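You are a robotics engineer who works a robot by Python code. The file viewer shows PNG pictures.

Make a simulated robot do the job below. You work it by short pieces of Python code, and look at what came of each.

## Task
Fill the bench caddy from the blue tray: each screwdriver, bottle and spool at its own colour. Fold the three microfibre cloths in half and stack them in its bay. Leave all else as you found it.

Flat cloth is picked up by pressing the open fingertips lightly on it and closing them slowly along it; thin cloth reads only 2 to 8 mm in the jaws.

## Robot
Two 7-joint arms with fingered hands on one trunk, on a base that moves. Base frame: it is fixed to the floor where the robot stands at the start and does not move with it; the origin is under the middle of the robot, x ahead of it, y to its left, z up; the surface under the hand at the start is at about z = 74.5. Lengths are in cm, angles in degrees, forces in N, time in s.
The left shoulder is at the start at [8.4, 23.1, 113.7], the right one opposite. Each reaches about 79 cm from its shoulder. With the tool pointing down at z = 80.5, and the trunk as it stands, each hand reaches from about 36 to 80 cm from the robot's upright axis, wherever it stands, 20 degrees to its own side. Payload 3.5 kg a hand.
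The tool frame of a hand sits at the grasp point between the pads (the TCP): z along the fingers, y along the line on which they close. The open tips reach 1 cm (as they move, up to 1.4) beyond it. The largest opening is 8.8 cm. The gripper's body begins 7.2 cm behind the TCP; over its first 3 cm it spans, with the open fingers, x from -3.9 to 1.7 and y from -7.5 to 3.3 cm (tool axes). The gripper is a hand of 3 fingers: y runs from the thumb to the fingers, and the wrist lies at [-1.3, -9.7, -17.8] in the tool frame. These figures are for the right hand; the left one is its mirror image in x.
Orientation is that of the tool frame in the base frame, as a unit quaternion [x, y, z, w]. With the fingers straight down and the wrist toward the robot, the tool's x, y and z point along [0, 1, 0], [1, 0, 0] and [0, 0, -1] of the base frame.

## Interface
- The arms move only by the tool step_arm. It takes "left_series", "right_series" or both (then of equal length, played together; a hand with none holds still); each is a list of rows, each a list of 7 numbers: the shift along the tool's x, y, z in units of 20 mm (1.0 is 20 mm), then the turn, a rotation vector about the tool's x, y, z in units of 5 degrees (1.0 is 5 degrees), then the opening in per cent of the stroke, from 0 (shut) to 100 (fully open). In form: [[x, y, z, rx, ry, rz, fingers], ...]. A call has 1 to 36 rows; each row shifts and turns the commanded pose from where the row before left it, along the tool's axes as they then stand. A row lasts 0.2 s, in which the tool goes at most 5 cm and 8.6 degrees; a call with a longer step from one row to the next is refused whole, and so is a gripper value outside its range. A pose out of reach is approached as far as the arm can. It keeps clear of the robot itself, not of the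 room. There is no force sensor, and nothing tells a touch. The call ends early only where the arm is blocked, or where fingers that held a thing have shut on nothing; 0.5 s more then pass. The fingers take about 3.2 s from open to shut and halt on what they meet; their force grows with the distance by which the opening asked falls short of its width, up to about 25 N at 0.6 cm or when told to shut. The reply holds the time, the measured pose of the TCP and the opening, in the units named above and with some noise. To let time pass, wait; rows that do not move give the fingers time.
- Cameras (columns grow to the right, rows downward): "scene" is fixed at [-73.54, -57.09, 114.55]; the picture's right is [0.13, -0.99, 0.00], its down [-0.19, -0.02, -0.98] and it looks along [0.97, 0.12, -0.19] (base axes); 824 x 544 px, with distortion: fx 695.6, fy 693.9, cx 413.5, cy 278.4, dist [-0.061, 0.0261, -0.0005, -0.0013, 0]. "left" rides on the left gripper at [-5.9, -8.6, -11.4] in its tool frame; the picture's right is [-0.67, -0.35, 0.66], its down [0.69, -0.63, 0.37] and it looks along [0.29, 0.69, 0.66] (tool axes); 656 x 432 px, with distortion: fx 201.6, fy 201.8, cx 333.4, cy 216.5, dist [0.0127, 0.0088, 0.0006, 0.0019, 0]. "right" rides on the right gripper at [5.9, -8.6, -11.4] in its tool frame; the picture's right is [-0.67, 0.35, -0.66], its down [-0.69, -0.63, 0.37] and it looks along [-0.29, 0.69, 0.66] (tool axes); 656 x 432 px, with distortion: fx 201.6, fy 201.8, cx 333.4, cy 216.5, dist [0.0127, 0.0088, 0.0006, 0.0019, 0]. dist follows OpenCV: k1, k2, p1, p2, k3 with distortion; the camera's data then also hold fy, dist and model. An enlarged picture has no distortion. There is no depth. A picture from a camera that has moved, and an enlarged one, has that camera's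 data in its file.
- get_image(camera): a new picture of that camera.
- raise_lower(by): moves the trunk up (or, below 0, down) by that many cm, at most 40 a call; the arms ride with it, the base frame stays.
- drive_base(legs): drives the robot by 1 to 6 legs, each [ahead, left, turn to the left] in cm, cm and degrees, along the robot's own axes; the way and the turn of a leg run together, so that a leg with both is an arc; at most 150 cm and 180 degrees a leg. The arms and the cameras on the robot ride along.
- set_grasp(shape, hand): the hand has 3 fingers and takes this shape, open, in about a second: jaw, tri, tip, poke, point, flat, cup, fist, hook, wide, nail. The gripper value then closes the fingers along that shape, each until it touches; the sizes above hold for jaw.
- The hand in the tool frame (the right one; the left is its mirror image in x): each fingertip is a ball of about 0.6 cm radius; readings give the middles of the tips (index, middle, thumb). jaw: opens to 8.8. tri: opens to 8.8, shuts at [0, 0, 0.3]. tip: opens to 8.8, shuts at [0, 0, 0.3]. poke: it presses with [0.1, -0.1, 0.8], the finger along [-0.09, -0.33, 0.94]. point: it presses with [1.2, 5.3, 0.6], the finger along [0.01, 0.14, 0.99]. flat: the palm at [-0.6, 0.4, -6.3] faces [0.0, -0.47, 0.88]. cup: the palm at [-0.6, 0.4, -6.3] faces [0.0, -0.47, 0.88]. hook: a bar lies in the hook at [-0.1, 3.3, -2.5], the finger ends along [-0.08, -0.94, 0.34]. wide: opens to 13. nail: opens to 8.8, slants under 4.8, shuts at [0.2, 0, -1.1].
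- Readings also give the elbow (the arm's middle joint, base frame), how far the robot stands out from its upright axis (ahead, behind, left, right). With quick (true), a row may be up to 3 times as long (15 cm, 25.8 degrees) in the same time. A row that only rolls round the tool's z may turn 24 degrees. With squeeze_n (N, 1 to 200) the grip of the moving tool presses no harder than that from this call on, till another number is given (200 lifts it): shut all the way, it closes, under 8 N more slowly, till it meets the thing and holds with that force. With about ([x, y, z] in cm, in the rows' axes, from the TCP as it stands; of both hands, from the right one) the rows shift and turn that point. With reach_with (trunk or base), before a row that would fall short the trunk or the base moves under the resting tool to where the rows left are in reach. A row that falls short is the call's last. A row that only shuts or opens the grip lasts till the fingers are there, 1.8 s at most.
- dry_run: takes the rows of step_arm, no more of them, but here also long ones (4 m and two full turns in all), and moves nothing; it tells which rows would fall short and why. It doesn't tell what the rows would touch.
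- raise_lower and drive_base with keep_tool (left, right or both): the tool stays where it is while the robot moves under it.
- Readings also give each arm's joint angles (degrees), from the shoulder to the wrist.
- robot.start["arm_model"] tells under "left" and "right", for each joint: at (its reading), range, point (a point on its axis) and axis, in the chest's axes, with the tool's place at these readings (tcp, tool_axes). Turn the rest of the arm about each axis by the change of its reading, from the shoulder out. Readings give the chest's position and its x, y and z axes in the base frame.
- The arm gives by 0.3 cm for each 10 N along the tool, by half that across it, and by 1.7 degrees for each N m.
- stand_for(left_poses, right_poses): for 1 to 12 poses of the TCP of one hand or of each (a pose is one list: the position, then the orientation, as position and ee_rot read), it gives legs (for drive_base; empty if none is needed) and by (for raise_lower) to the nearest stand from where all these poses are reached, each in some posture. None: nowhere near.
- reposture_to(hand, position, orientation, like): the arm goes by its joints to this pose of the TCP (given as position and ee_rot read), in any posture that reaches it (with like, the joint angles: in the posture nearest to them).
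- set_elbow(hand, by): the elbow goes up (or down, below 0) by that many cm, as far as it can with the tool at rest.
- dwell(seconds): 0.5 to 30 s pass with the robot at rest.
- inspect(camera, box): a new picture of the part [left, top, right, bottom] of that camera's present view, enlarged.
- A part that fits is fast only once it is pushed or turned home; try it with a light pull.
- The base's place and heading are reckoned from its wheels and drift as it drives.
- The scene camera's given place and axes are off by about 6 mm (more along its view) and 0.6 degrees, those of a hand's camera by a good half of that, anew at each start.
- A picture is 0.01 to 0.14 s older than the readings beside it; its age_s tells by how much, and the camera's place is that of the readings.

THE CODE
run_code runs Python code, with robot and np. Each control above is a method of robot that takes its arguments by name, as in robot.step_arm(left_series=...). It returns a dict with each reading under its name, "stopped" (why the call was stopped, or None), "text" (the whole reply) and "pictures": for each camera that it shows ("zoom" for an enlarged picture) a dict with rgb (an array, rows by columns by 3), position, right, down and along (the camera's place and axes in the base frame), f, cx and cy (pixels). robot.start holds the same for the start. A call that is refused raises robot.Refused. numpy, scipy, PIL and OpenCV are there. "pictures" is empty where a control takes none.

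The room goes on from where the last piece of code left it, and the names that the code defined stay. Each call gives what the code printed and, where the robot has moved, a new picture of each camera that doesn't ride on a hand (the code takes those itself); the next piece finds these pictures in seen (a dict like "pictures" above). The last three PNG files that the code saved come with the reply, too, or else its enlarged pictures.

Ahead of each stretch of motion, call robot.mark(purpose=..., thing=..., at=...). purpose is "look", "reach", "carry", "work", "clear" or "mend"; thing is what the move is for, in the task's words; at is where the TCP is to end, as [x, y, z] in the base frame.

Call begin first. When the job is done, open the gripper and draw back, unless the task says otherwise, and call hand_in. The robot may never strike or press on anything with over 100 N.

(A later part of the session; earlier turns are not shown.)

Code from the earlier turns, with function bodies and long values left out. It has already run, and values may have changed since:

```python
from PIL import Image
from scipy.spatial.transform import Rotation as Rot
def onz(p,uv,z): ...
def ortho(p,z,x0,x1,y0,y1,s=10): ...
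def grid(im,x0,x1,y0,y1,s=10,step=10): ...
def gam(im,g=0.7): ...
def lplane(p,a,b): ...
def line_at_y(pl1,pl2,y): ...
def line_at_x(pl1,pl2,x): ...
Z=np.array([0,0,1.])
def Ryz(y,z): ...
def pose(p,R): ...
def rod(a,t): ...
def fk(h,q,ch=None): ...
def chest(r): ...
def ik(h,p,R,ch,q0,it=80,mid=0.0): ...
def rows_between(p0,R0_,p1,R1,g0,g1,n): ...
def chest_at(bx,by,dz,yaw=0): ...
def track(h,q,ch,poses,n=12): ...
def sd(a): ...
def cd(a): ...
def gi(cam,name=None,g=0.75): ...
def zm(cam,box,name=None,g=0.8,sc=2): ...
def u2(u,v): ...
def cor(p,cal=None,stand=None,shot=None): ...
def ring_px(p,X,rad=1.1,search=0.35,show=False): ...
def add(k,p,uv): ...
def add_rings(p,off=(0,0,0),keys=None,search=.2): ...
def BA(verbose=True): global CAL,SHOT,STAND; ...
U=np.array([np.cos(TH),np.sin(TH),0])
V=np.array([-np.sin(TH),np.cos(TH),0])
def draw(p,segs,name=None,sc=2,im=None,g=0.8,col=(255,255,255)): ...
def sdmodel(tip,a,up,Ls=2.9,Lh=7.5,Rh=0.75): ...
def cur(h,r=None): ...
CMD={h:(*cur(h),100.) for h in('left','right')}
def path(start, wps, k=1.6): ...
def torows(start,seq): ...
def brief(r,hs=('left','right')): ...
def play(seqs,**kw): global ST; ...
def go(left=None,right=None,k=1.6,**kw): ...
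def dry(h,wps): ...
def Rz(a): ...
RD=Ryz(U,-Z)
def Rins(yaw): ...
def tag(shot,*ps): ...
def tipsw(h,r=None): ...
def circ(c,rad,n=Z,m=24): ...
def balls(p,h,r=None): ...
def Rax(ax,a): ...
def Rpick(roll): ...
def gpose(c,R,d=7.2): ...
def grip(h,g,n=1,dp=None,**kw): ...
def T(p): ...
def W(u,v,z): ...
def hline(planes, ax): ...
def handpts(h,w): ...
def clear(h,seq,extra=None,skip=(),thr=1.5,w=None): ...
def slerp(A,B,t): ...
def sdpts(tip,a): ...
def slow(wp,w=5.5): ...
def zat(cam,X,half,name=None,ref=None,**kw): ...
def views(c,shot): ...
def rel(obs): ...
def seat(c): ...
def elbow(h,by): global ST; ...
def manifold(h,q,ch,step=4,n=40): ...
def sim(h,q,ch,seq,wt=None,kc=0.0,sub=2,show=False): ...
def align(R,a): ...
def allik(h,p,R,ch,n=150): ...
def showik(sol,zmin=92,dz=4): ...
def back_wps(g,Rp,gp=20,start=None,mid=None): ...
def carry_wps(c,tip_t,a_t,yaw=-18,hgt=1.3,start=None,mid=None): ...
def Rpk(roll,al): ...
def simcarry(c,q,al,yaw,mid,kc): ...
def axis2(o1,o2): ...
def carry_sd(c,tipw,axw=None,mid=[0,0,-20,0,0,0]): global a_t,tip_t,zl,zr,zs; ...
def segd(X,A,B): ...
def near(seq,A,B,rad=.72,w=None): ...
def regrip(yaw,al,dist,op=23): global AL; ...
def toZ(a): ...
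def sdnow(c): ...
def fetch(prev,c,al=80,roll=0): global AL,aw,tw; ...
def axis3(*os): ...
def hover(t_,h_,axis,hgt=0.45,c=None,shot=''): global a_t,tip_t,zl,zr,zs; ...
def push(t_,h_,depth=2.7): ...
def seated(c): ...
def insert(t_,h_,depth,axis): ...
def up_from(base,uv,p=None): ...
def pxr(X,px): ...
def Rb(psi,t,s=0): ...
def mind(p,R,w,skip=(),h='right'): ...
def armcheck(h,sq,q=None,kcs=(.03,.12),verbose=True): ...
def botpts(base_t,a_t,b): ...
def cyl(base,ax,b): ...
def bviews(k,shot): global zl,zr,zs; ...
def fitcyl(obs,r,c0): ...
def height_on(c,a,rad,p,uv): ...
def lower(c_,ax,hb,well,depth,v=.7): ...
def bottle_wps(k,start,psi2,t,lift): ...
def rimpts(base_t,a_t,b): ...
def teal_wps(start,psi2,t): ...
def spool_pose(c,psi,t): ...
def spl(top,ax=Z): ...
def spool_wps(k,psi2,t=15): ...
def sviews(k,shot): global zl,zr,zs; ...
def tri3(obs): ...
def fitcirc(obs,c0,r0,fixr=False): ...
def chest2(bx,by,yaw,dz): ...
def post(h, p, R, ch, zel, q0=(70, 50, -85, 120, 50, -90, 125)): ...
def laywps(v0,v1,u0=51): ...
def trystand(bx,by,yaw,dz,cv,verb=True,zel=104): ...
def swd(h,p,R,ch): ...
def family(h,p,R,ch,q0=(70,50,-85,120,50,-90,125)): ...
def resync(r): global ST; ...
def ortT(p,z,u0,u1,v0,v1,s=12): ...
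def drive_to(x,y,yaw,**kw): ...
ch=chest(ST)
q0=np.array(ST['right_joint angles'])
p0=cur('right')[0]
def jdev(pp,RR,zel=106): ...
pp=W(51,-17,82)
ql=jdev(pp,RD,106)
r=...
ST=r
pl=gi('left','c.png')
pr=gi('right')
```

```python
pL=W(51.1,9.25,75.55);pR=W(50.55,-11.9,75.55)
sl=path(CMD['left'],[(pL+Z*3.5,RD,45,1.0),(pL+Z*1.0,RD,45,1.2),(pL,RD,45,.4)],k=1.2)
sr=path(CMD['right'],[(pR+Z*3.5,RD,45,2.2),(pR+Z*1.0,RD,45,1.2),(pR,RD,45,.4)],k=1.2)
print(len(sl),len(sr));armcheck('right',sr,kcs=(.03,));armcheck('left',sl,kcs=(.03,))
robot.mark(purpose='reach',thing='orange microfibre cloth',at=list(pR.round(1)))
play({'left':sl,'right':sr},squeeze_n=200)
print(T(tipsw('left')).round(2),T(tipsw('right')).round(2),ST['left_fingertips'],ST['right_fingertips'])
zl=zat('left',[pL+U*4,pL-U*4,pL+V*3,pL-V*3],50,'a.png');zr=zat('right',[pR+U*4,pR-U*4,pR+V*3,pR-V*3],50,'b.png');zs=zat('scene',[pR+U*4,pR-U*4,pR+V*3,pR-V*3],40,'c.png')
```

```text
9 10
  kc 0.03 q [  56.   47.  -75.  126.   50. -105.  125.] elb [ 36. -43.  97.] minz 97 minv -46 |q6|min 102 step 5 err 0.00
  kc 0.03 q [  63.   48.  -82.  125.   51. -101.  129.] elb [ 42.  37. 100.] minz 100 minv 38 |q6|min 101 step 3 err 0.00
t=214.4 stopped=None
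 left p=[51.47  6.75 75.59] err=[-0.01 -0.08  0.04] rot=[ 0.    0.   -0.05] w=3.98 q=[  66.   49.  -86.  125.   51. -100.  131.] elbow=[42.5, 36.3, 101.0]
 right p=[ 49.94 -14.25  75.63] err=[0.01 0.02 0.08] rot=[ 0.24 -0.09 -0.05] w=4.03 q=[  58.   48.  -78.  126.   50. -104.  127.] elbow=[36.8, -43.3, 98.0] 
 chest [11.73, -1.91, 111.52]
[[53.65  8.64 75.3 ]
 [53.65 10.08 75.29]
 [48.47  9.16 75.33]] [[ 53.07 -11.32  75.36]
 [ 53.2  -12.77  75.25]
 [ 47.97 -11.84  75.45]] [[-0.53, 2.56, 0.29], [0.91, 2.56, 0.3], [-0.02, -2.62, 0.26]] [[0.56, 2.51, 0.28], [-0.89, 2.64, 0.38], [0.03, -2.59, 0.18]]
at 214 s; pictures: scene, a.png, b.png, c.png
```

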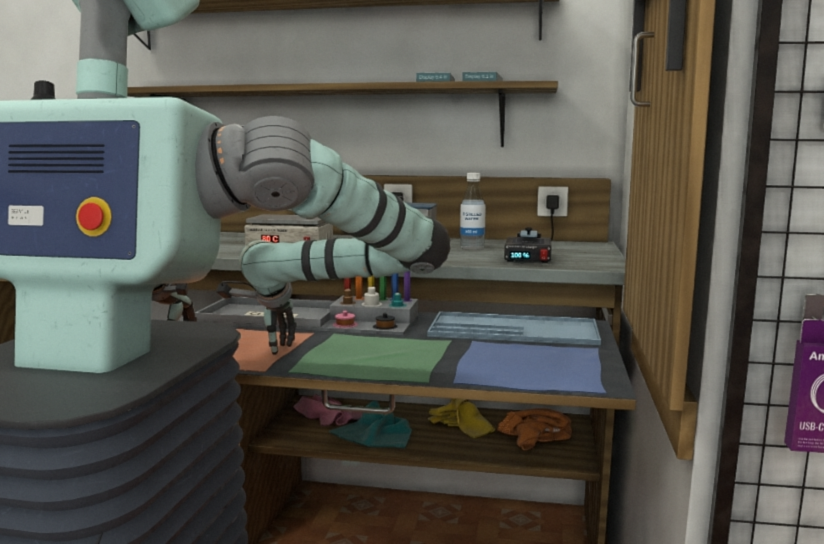

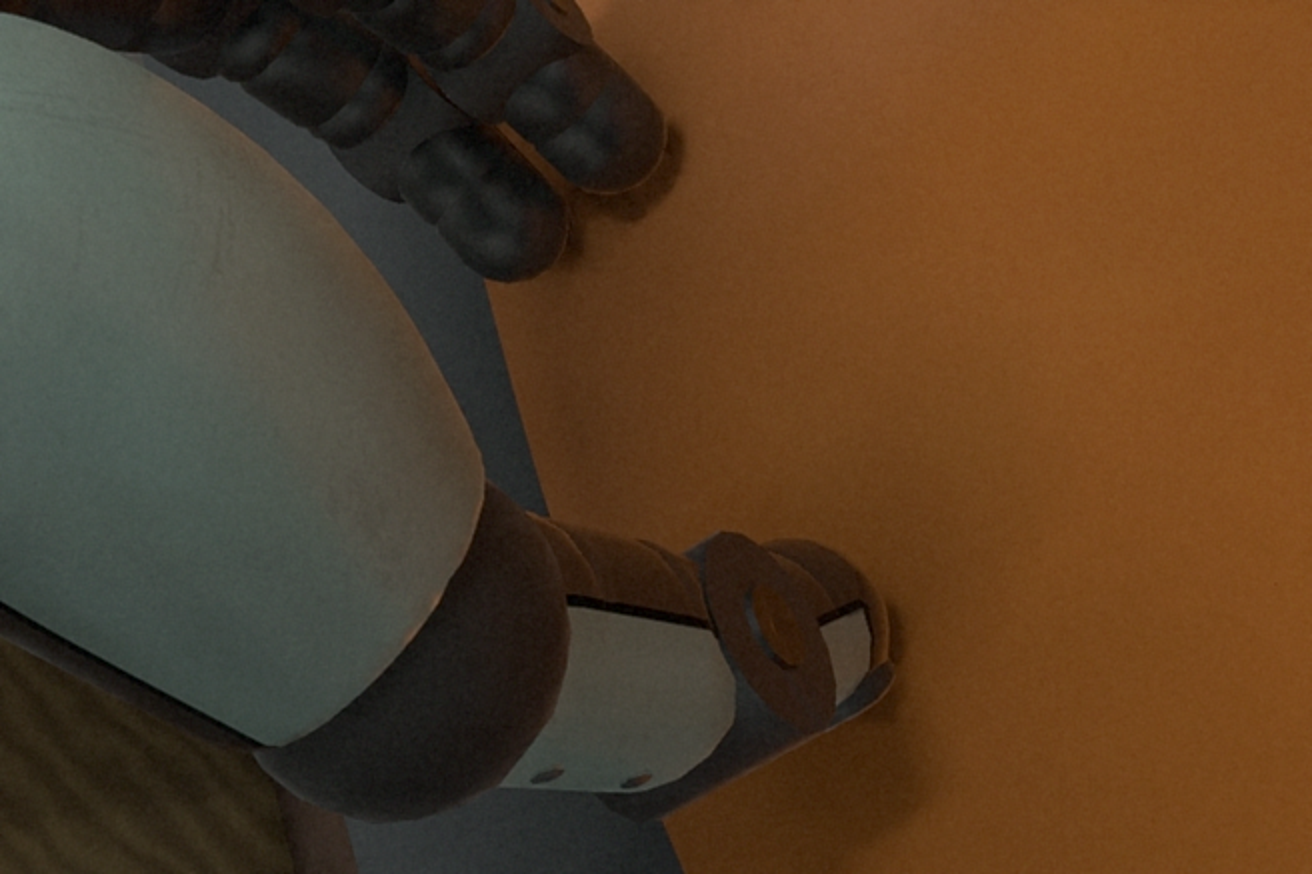

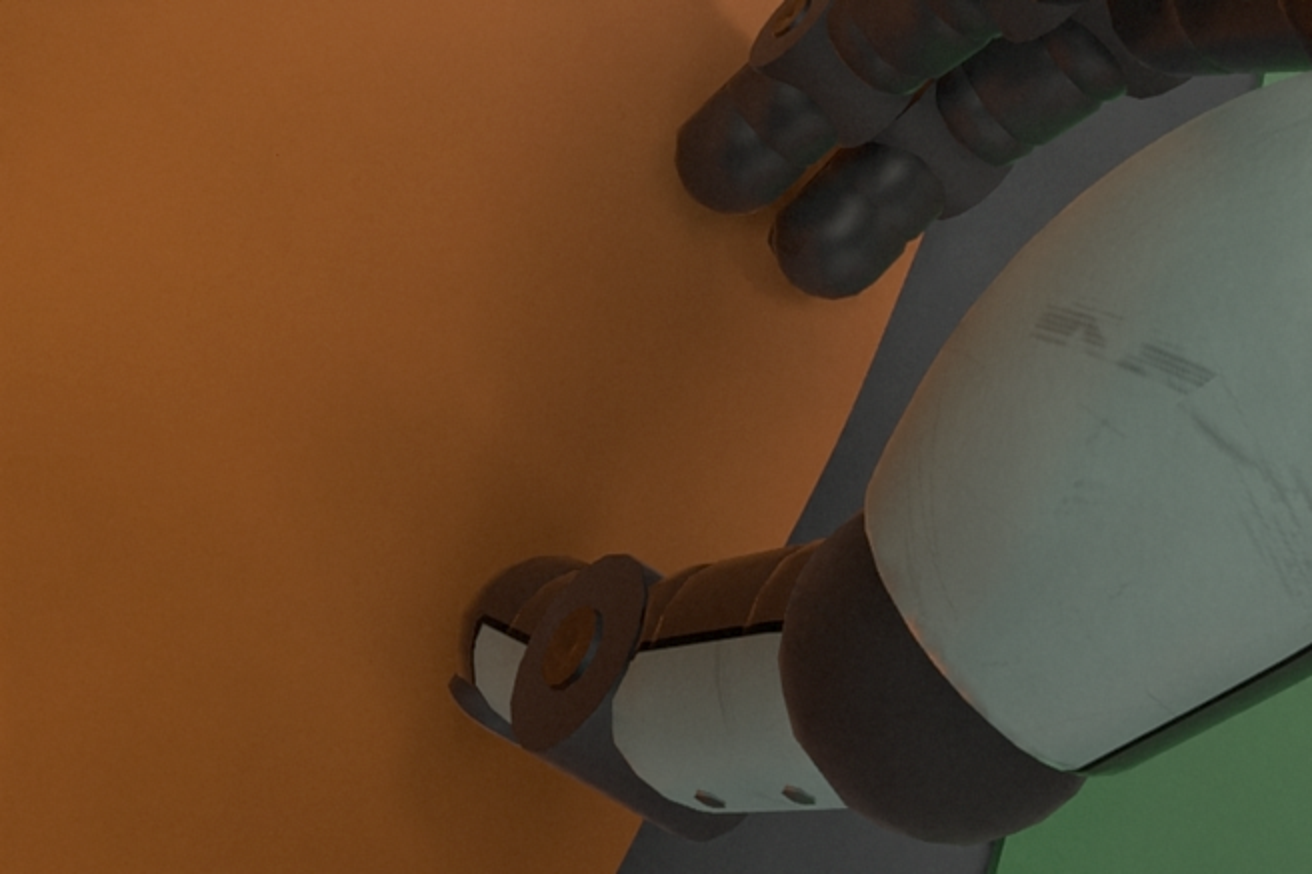

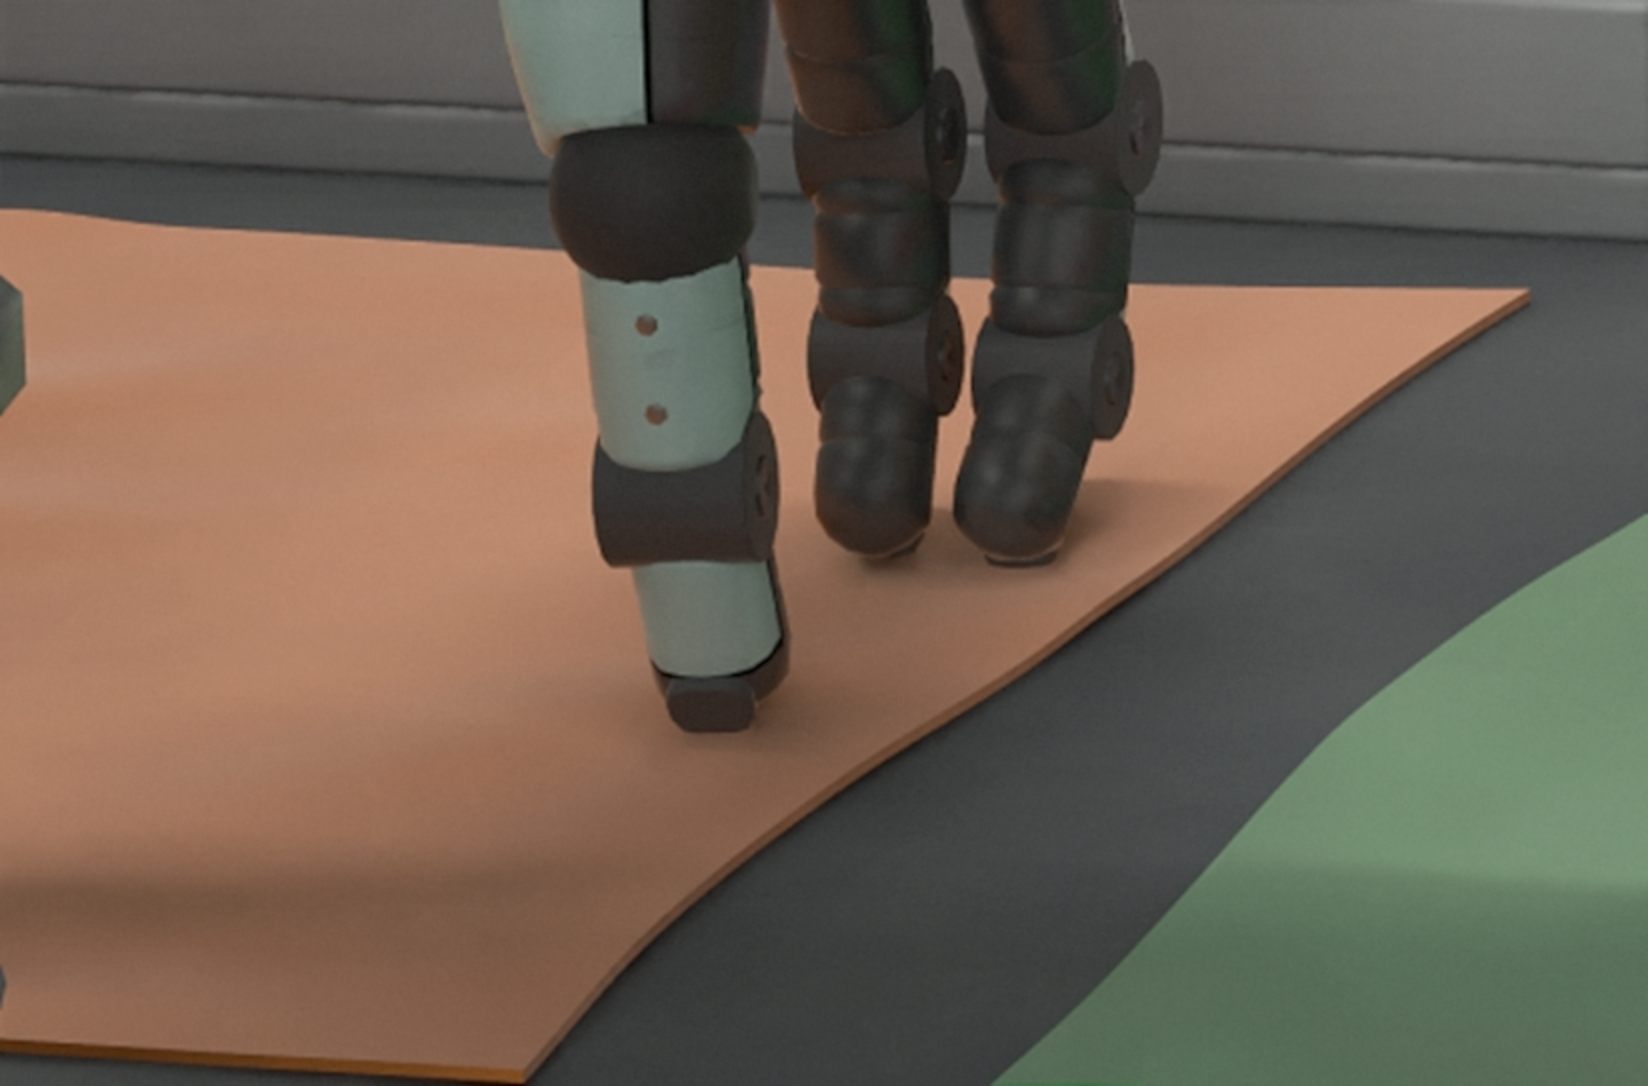

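```python
robot.mark(purpose='work',thing='orange microfibre cloth',at=list(pR.round(1)))
def pinch(dz=.12,n=13,g0=45):
    sq={}
    for h in('left','right'):
        p,R,g=CMD[h];gs=np.linspace(g0,0,n+1)[1:]
        sq[h]=[(p-Z*dz,R,g0)]+[(p-Z*dz,R,x) for x in gs]+[(p-Z*dz,R,0)]*2
    return play(sq)
pinch()
def cviews(half=60):
    global zl,zr,zs
    pL=cur('left')[0];pR=cur('right')[0]
    zl=zat('left',[pL+U*4,pL-U*4,pL+V*3,pL-V*3],half,'a.png');zr=zat('right',[pR+U*4,pR-U*4,pR+V*3,pR-V*3],half,'b.png');zs=zat('scene',[pR+U*12,pR-U*12,pL+V*3,pR-V*3],60,'c.png')
cviews()
print(ST['left_fingertips'],ST['right_fingertips'])
```

```text
STOPPED time: 220.4
left_position: [51.47, 6.77, 75.53]
left_ee_rot: [0.724, 0.69, 0.0, 0.0]
left_width: 0.24
left_shape: jaw
left_fingertips: [[-0.6, 0.75, 0.25], [0.91, 0.38, 0.06], [-0.25, -0.06, -0.05]]
left_joint angles: [66.1, 48.6, -85.7, 125.1, 50.8, -99.9, 131.1]
left_elbow: [42.5, 36.3, 100.9]
right_position: [49.99, -14.3, 75.68]
right_ee_rot: [0.724, 0.69, -0.001, 0.001]
right_width: 0.0
right_shape: jaw
right_fingertips: [[0.51, 0.1, 0.27], [-1.04, -0.14, 0.27], [-0.1, 0.58, 0.12]]
right_joint angles: [58.4, 47.8, -77.7, 126.2, 50.5, -104.7, 127.2]
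right_elbow: [36.9, -43.3, 98.1]
left joints allow a turn about the tool's z of: [240.0, -30.0]
right joints allow a turn about the tool's z of: [30.0, -240.0]
trunk travel left (down, up): [-19.4, 26.1]
robot x, y, heading: [9.01, -1.88, -2.5]
stands out: [46.0, 26.0, 46.0, 46.0]
chest position: [11.72, -1.92, 111.51]
chest axes: [[0.9823, -0.0442, -0.1823], [0.045, 0.999, 0.0001], [0.1821, -0.0083, 0.9833]]
stopped in row 16 (right hand): the held thing left the tool; the commanded pose is now the measured one
t=220.4 stopped=stopped in row 16 (right hand): the held thing left the tool; the commanded pose is now the measured one
 left p=[51.47  6.77 75.53] err=[0. 0. 0.] rot=[0. 0. 0.] w=0.24 q=[  66.   49.  -86.  125.   51. -100.  131.] elbow=[42.5, 36.3, 100.9]
 right p=[ 49.99 -14.3   75.68] err=[0. 0. 0.] rot=[0. 0. 0.] w=0.00 q=[  58.   48.  -78.  126.   50. -105.  127.] elbow=[36.9, -43.3, 98.1] 
 chest [11.72, -1.92, 111.51]
[[-0.6, 0.75, 0.25], [0.91, 0.38, 0.06], [-0.25, -0.06, -0.05]] [[0.51, 0.1, 0.27], [-1.04, -0.14, 0.27], [-0.1, 0.58, 0.12]]
at 223 s; pictures: scene, a.png, b.png, c.png
```

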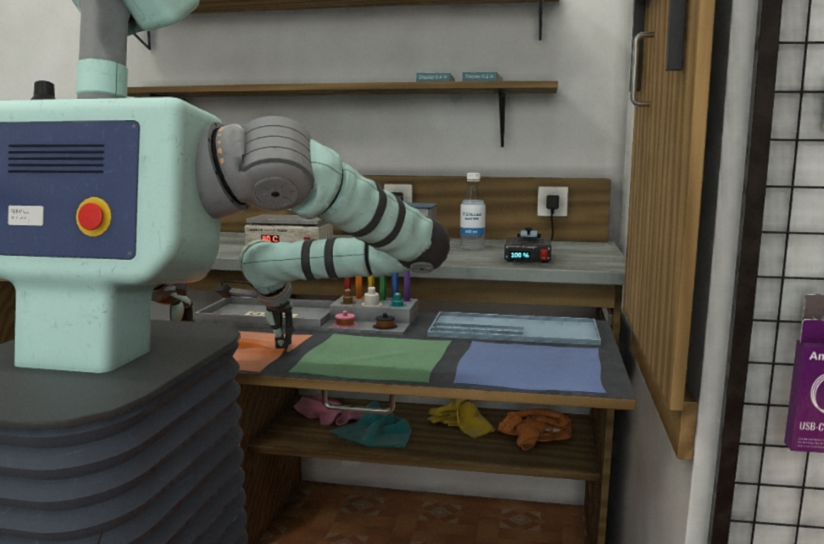

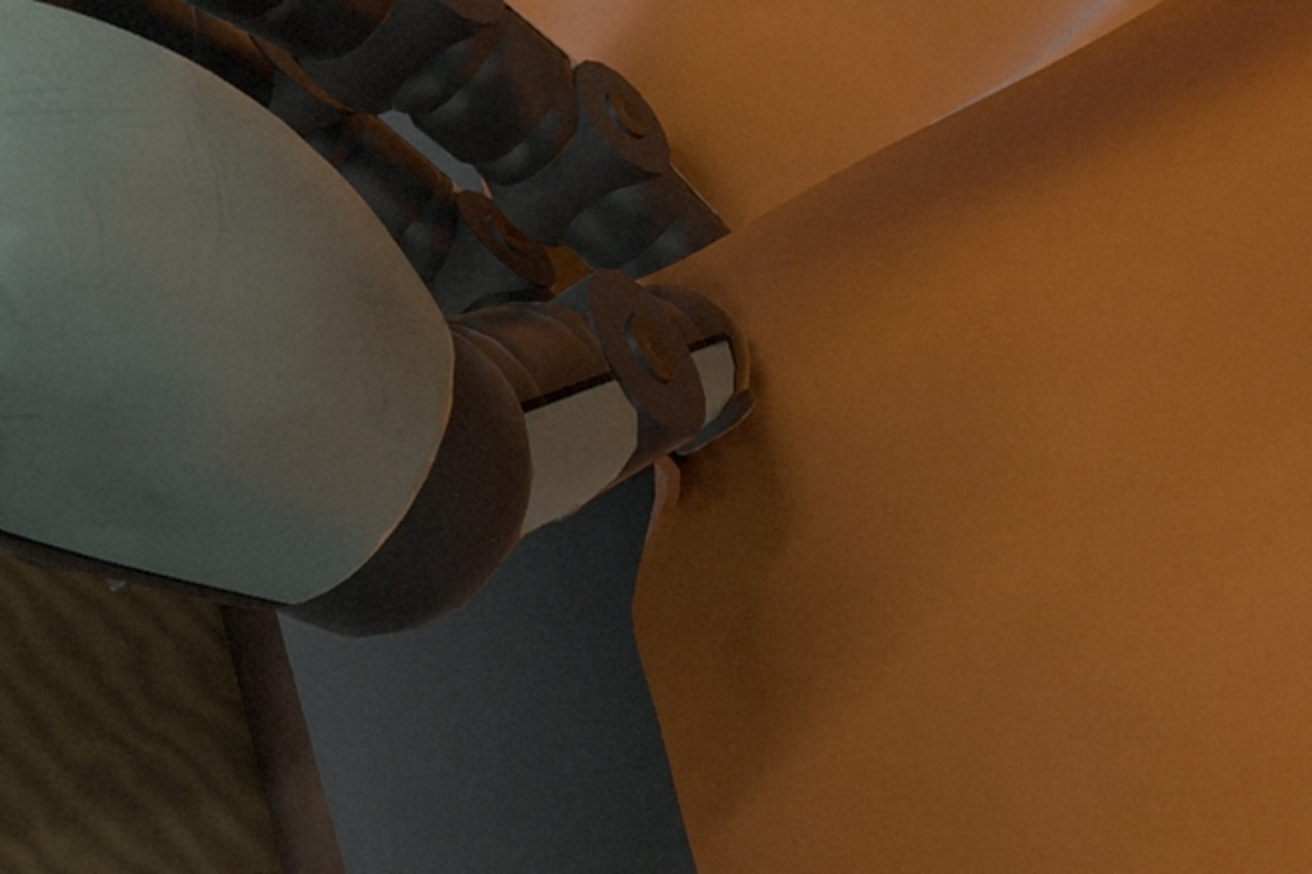

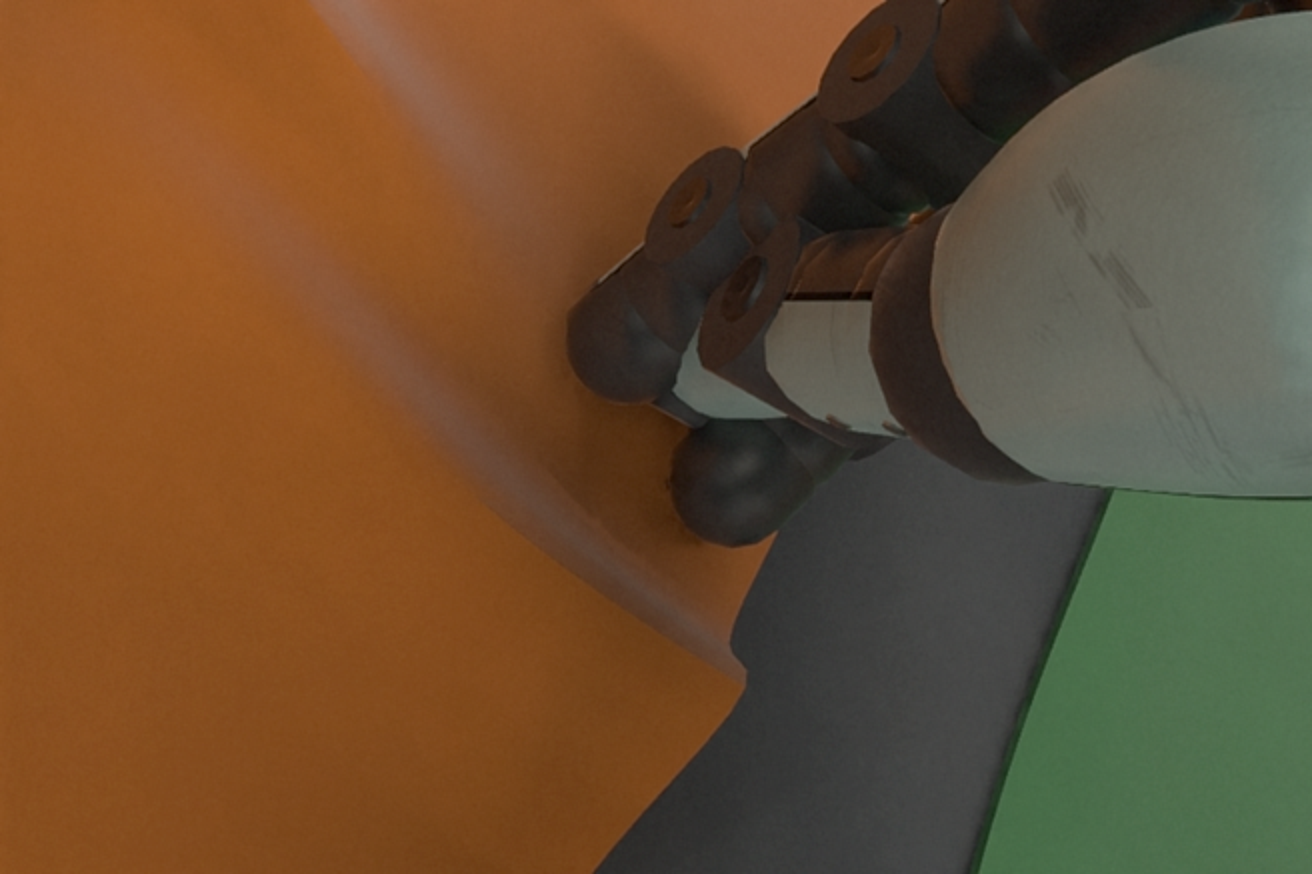

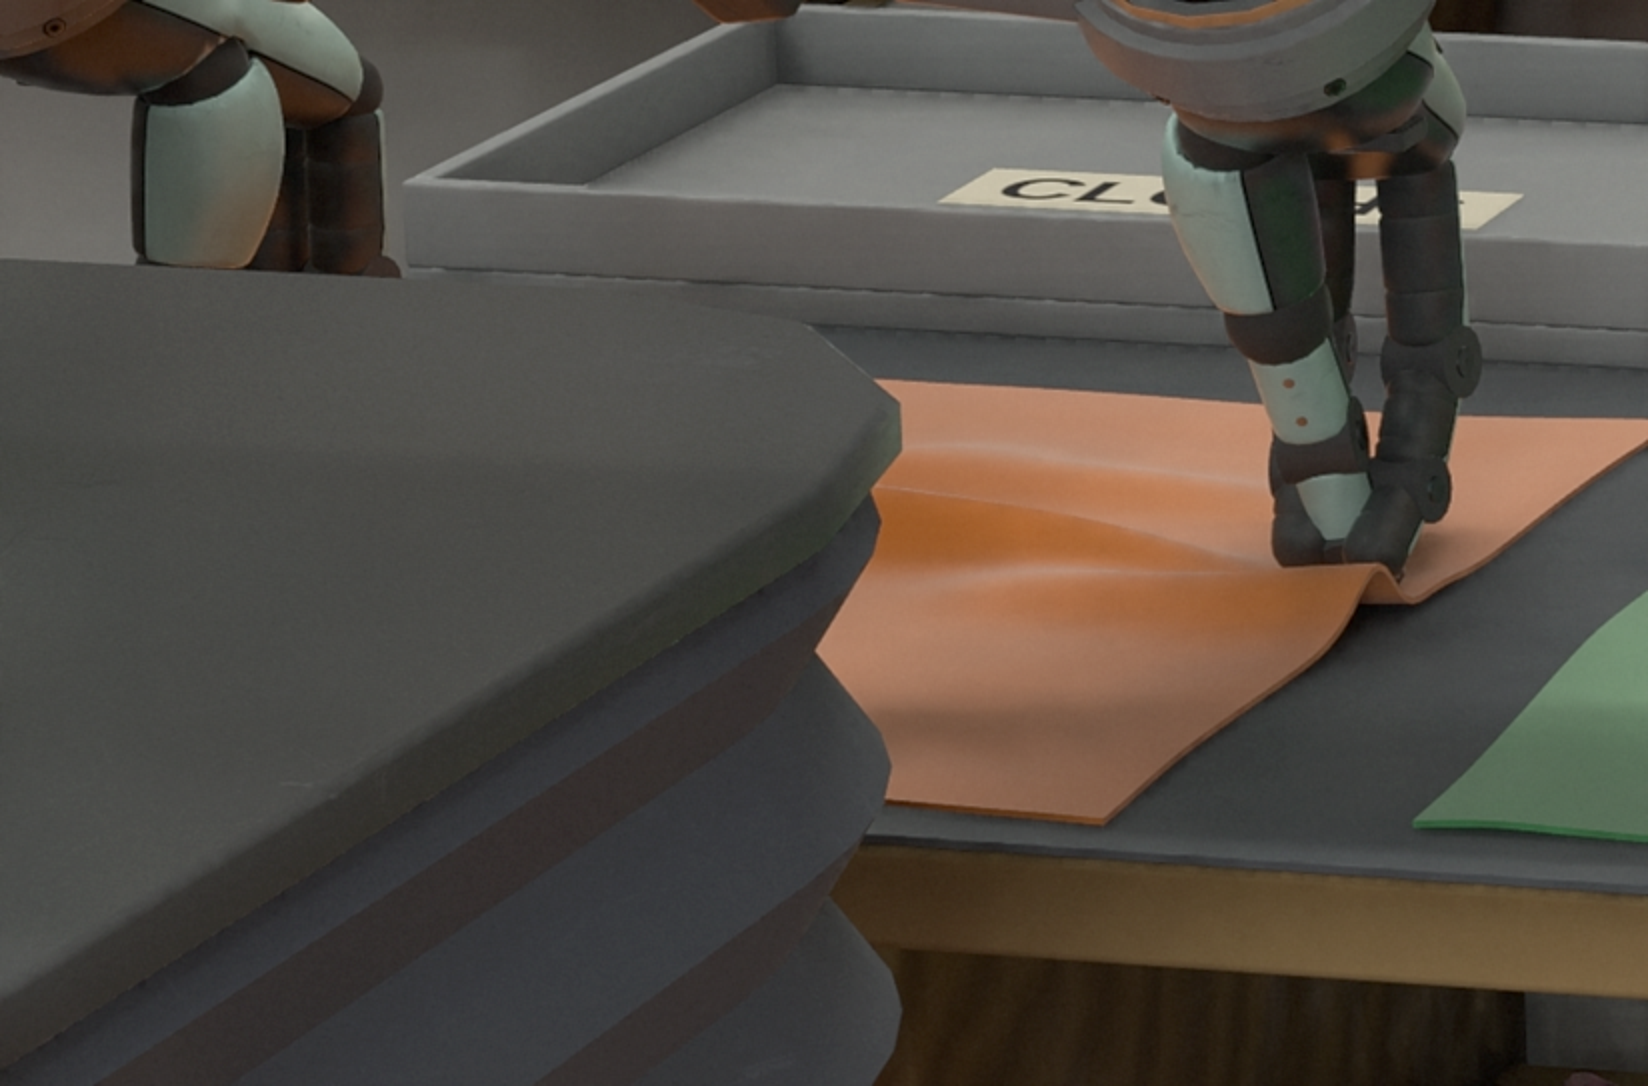

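```python
def omap(z=74.8,box=(33,70,-22,18),s=24,shot='x'):
    global pl,pr
    pl=gi('left');pr=gi('right');pl['cam']='left';pr['cam']='right';tag('L'+shot,pl);tag('R'+shot,pr)
    a=ortT(pl,z,*box,s);b=ortT(pr,z,*box,s);Image.fromarray(np.hstack([a,b])).save('a.png')
omap(s=20)
zr=zat('right',[pR+U*4,pR-U*6,pR+V*8,pR-V*3],90,'b.png');tag('Rx',zr)
zs=zat('scene',[pR+U*4,pR-U*4,pR+V*3,pR-V*3],40,'c.png');tag('S',zs)
```

```text
at 227 s; pictures: a.png, b.png, c.png
```

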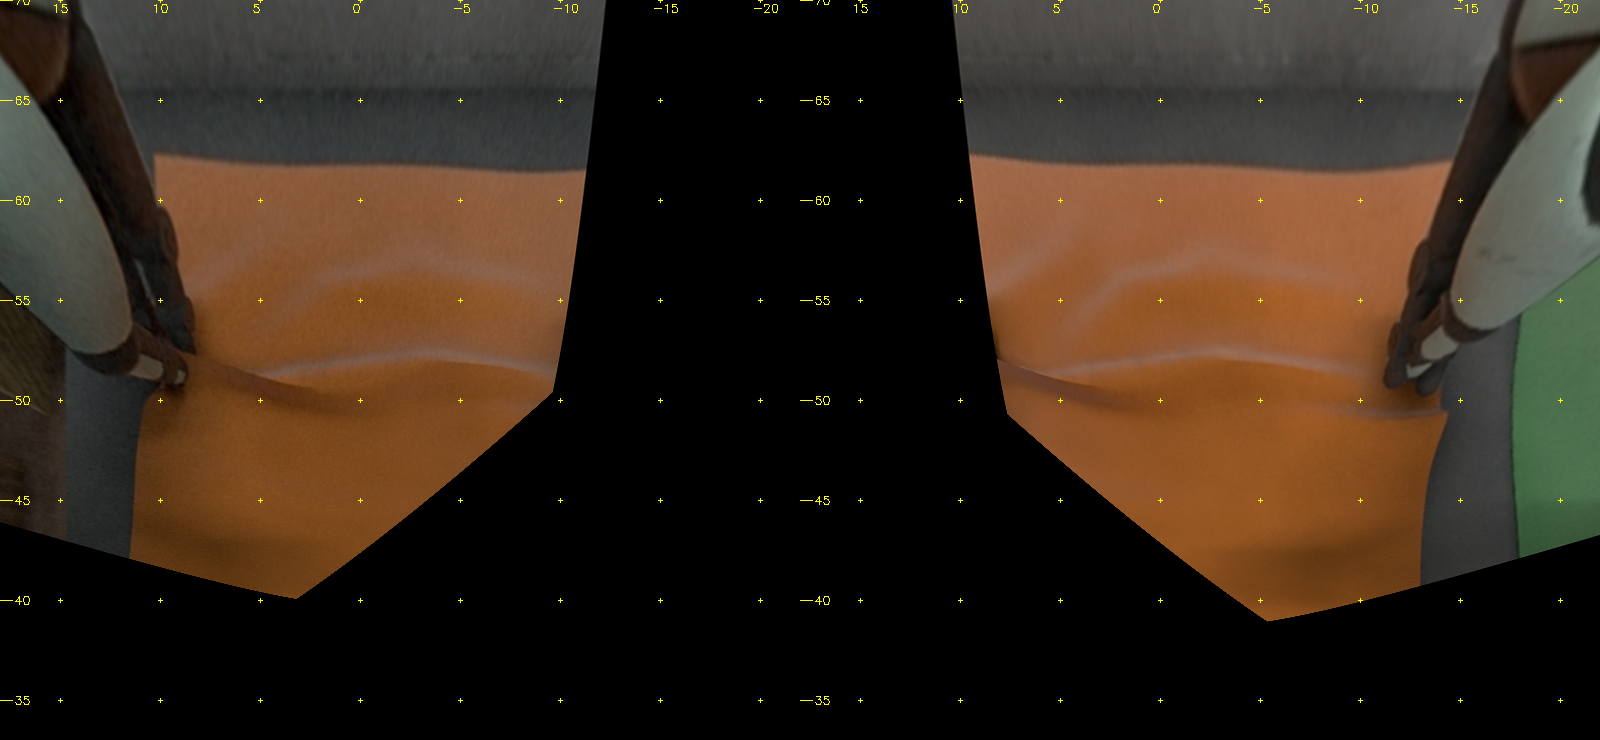

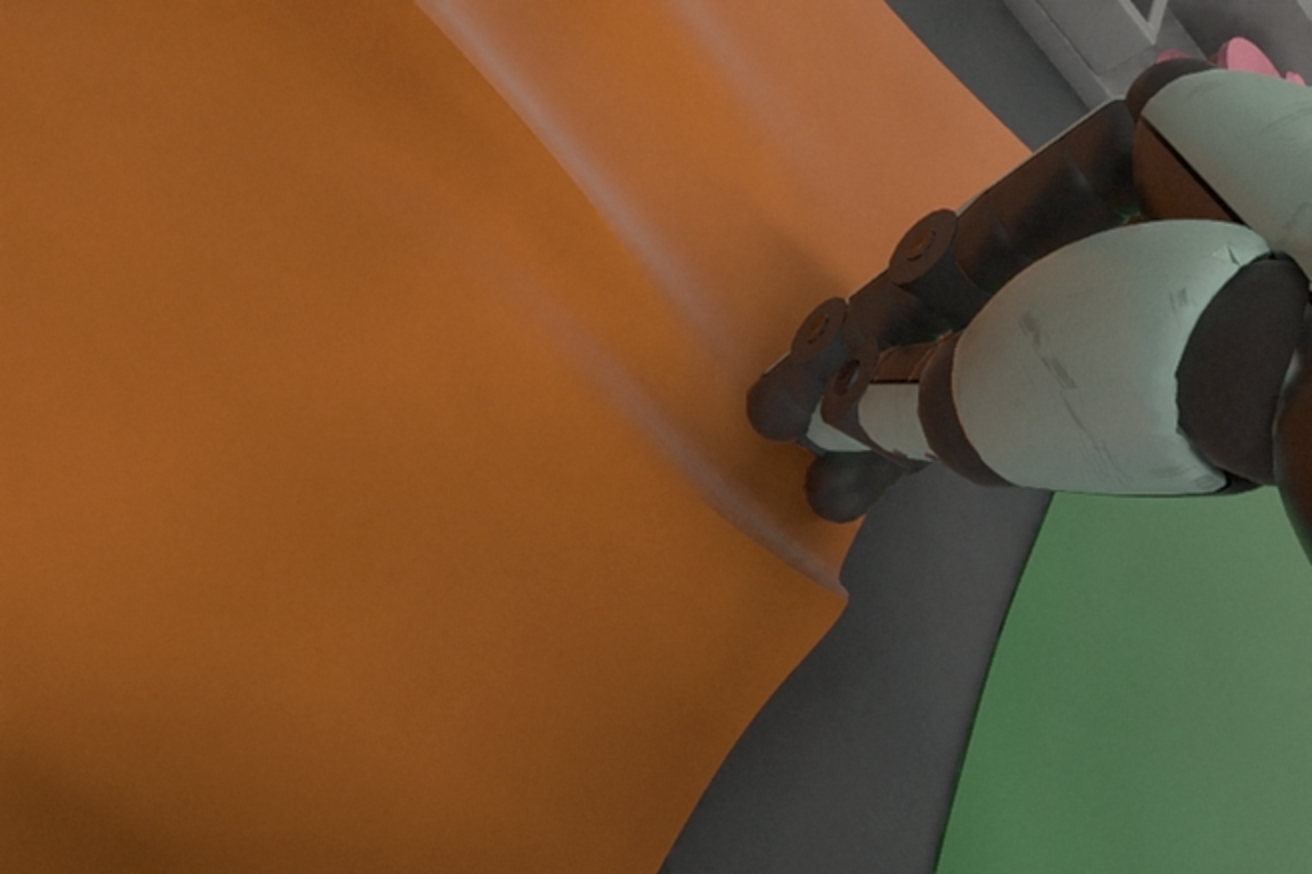

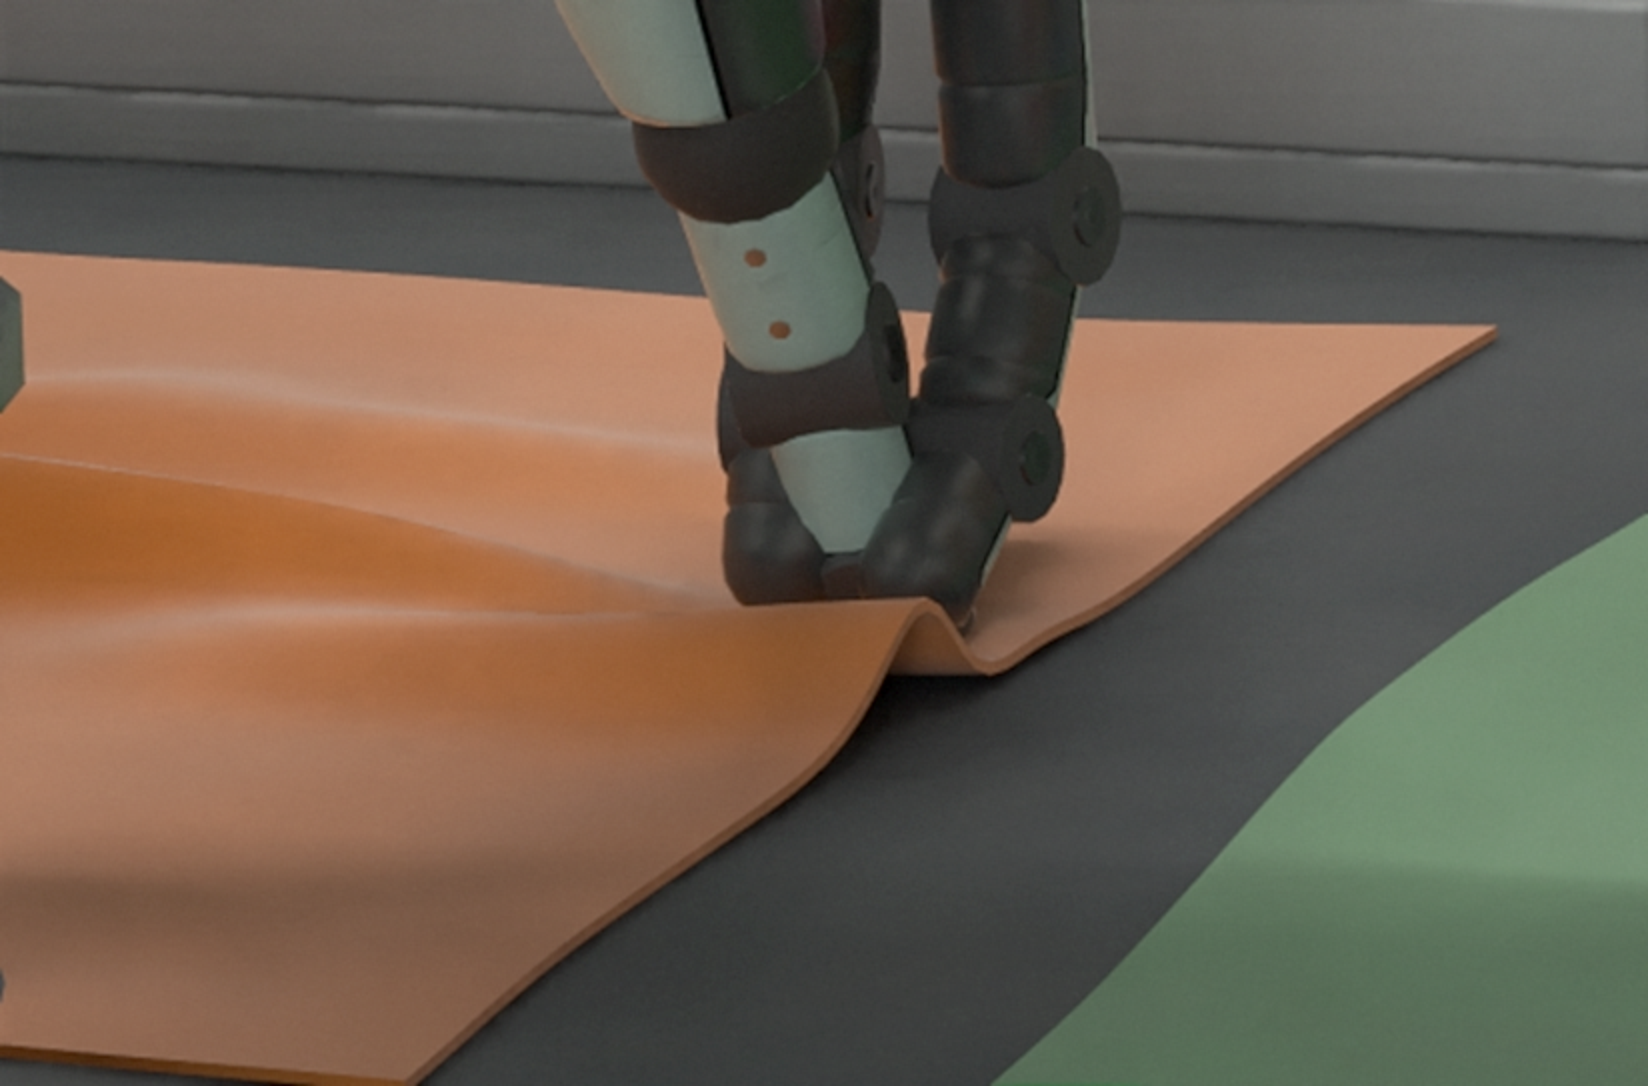

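```python
r=robot.get_image(camera='left');print(r['text'][:900])
pL=cur('left')[0]
zl=zat('left',[pL+U*2,pL-U*2,pL+V*2,pL-V*2],28,'a.png')
print(T(onz(cor(zs),u2(1495,326),74.8)),T(onz(cor(zs),u2(412,1078),74.8)))
print(T(tri3([(zs,(922,600)),(zr,(848,596))])))
```

```text
taken
[ 61.7  -14.71  74.8 ] [ 37.37 -13.21  74.8 ]
res [0.102, 0.102]
[ 48.76 -13.58  75.76]
at 230 s; pictures: a.png
```

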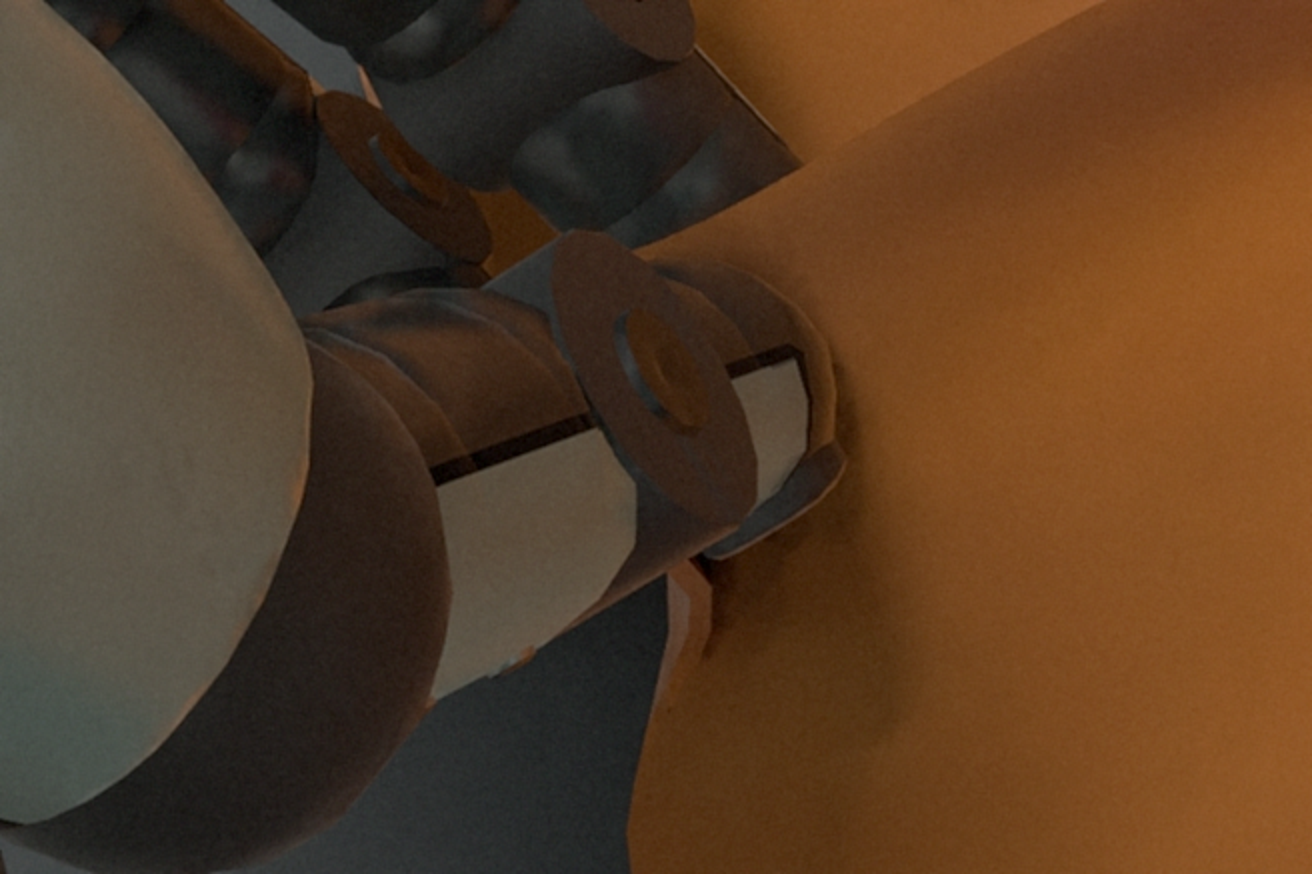

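```python
RT=RD@Rax([1,0,0],-3)
p,R,g=CMD['right'];pR=W(50.15,-11.7,75.38)
robot.mark(purpose='mend',thing='orange microfibre cloth',at=list(pR.round(1)))
sq=path((p,R,0),[(p+Z*1.6,R,8,.8),(pR+Z*2.0,RT,47,1),(pR+Z*.7,RT,47,.8),(pR,RT,47,.35)],k=.8)
play({'right':sq})
print(T(tipsw('right')).round(2),ST['right_fingertips'],ST['left_width'],ST['left_fingertips'])
zr=zat('right',[pR+U*4,pR-U*4,pR+V*3,pR-V*3],50,'b.png');zs=zat('scene',[pR+U*4,pR-U*4,pR+V*3,pR-V*3],40,'c.png')
```

```text
t=232.8 stopped=None
 right p=[ 49.54 -14.01  75.69] err=[-0.    0.05  0.31] rot=[-0.01  0.16  0.03] w=4.05 q=[  57.   47.  -78.  127.   46. -107.  129.] elbow=[36.4, -43.1, 97.2] 
 chest [11.64, -1.88, 111.53]
[[ 52.75 -11.21  75.55]
 [ 52.84 -12.53  75.53]
 [ 47.38 -11.75  75.41]] [[0.44, 2.59, 0.27], [-0.88, 2.68, 0.29], [-0.09, -2.78, 0.14]] 0.24 [[-0.6, 0.75, 0.25], [0.91, 0.38, 0.06], [-0.25, -0.06, -0.05]]
at 233 s; pictures: scene, b.png, c.png
```

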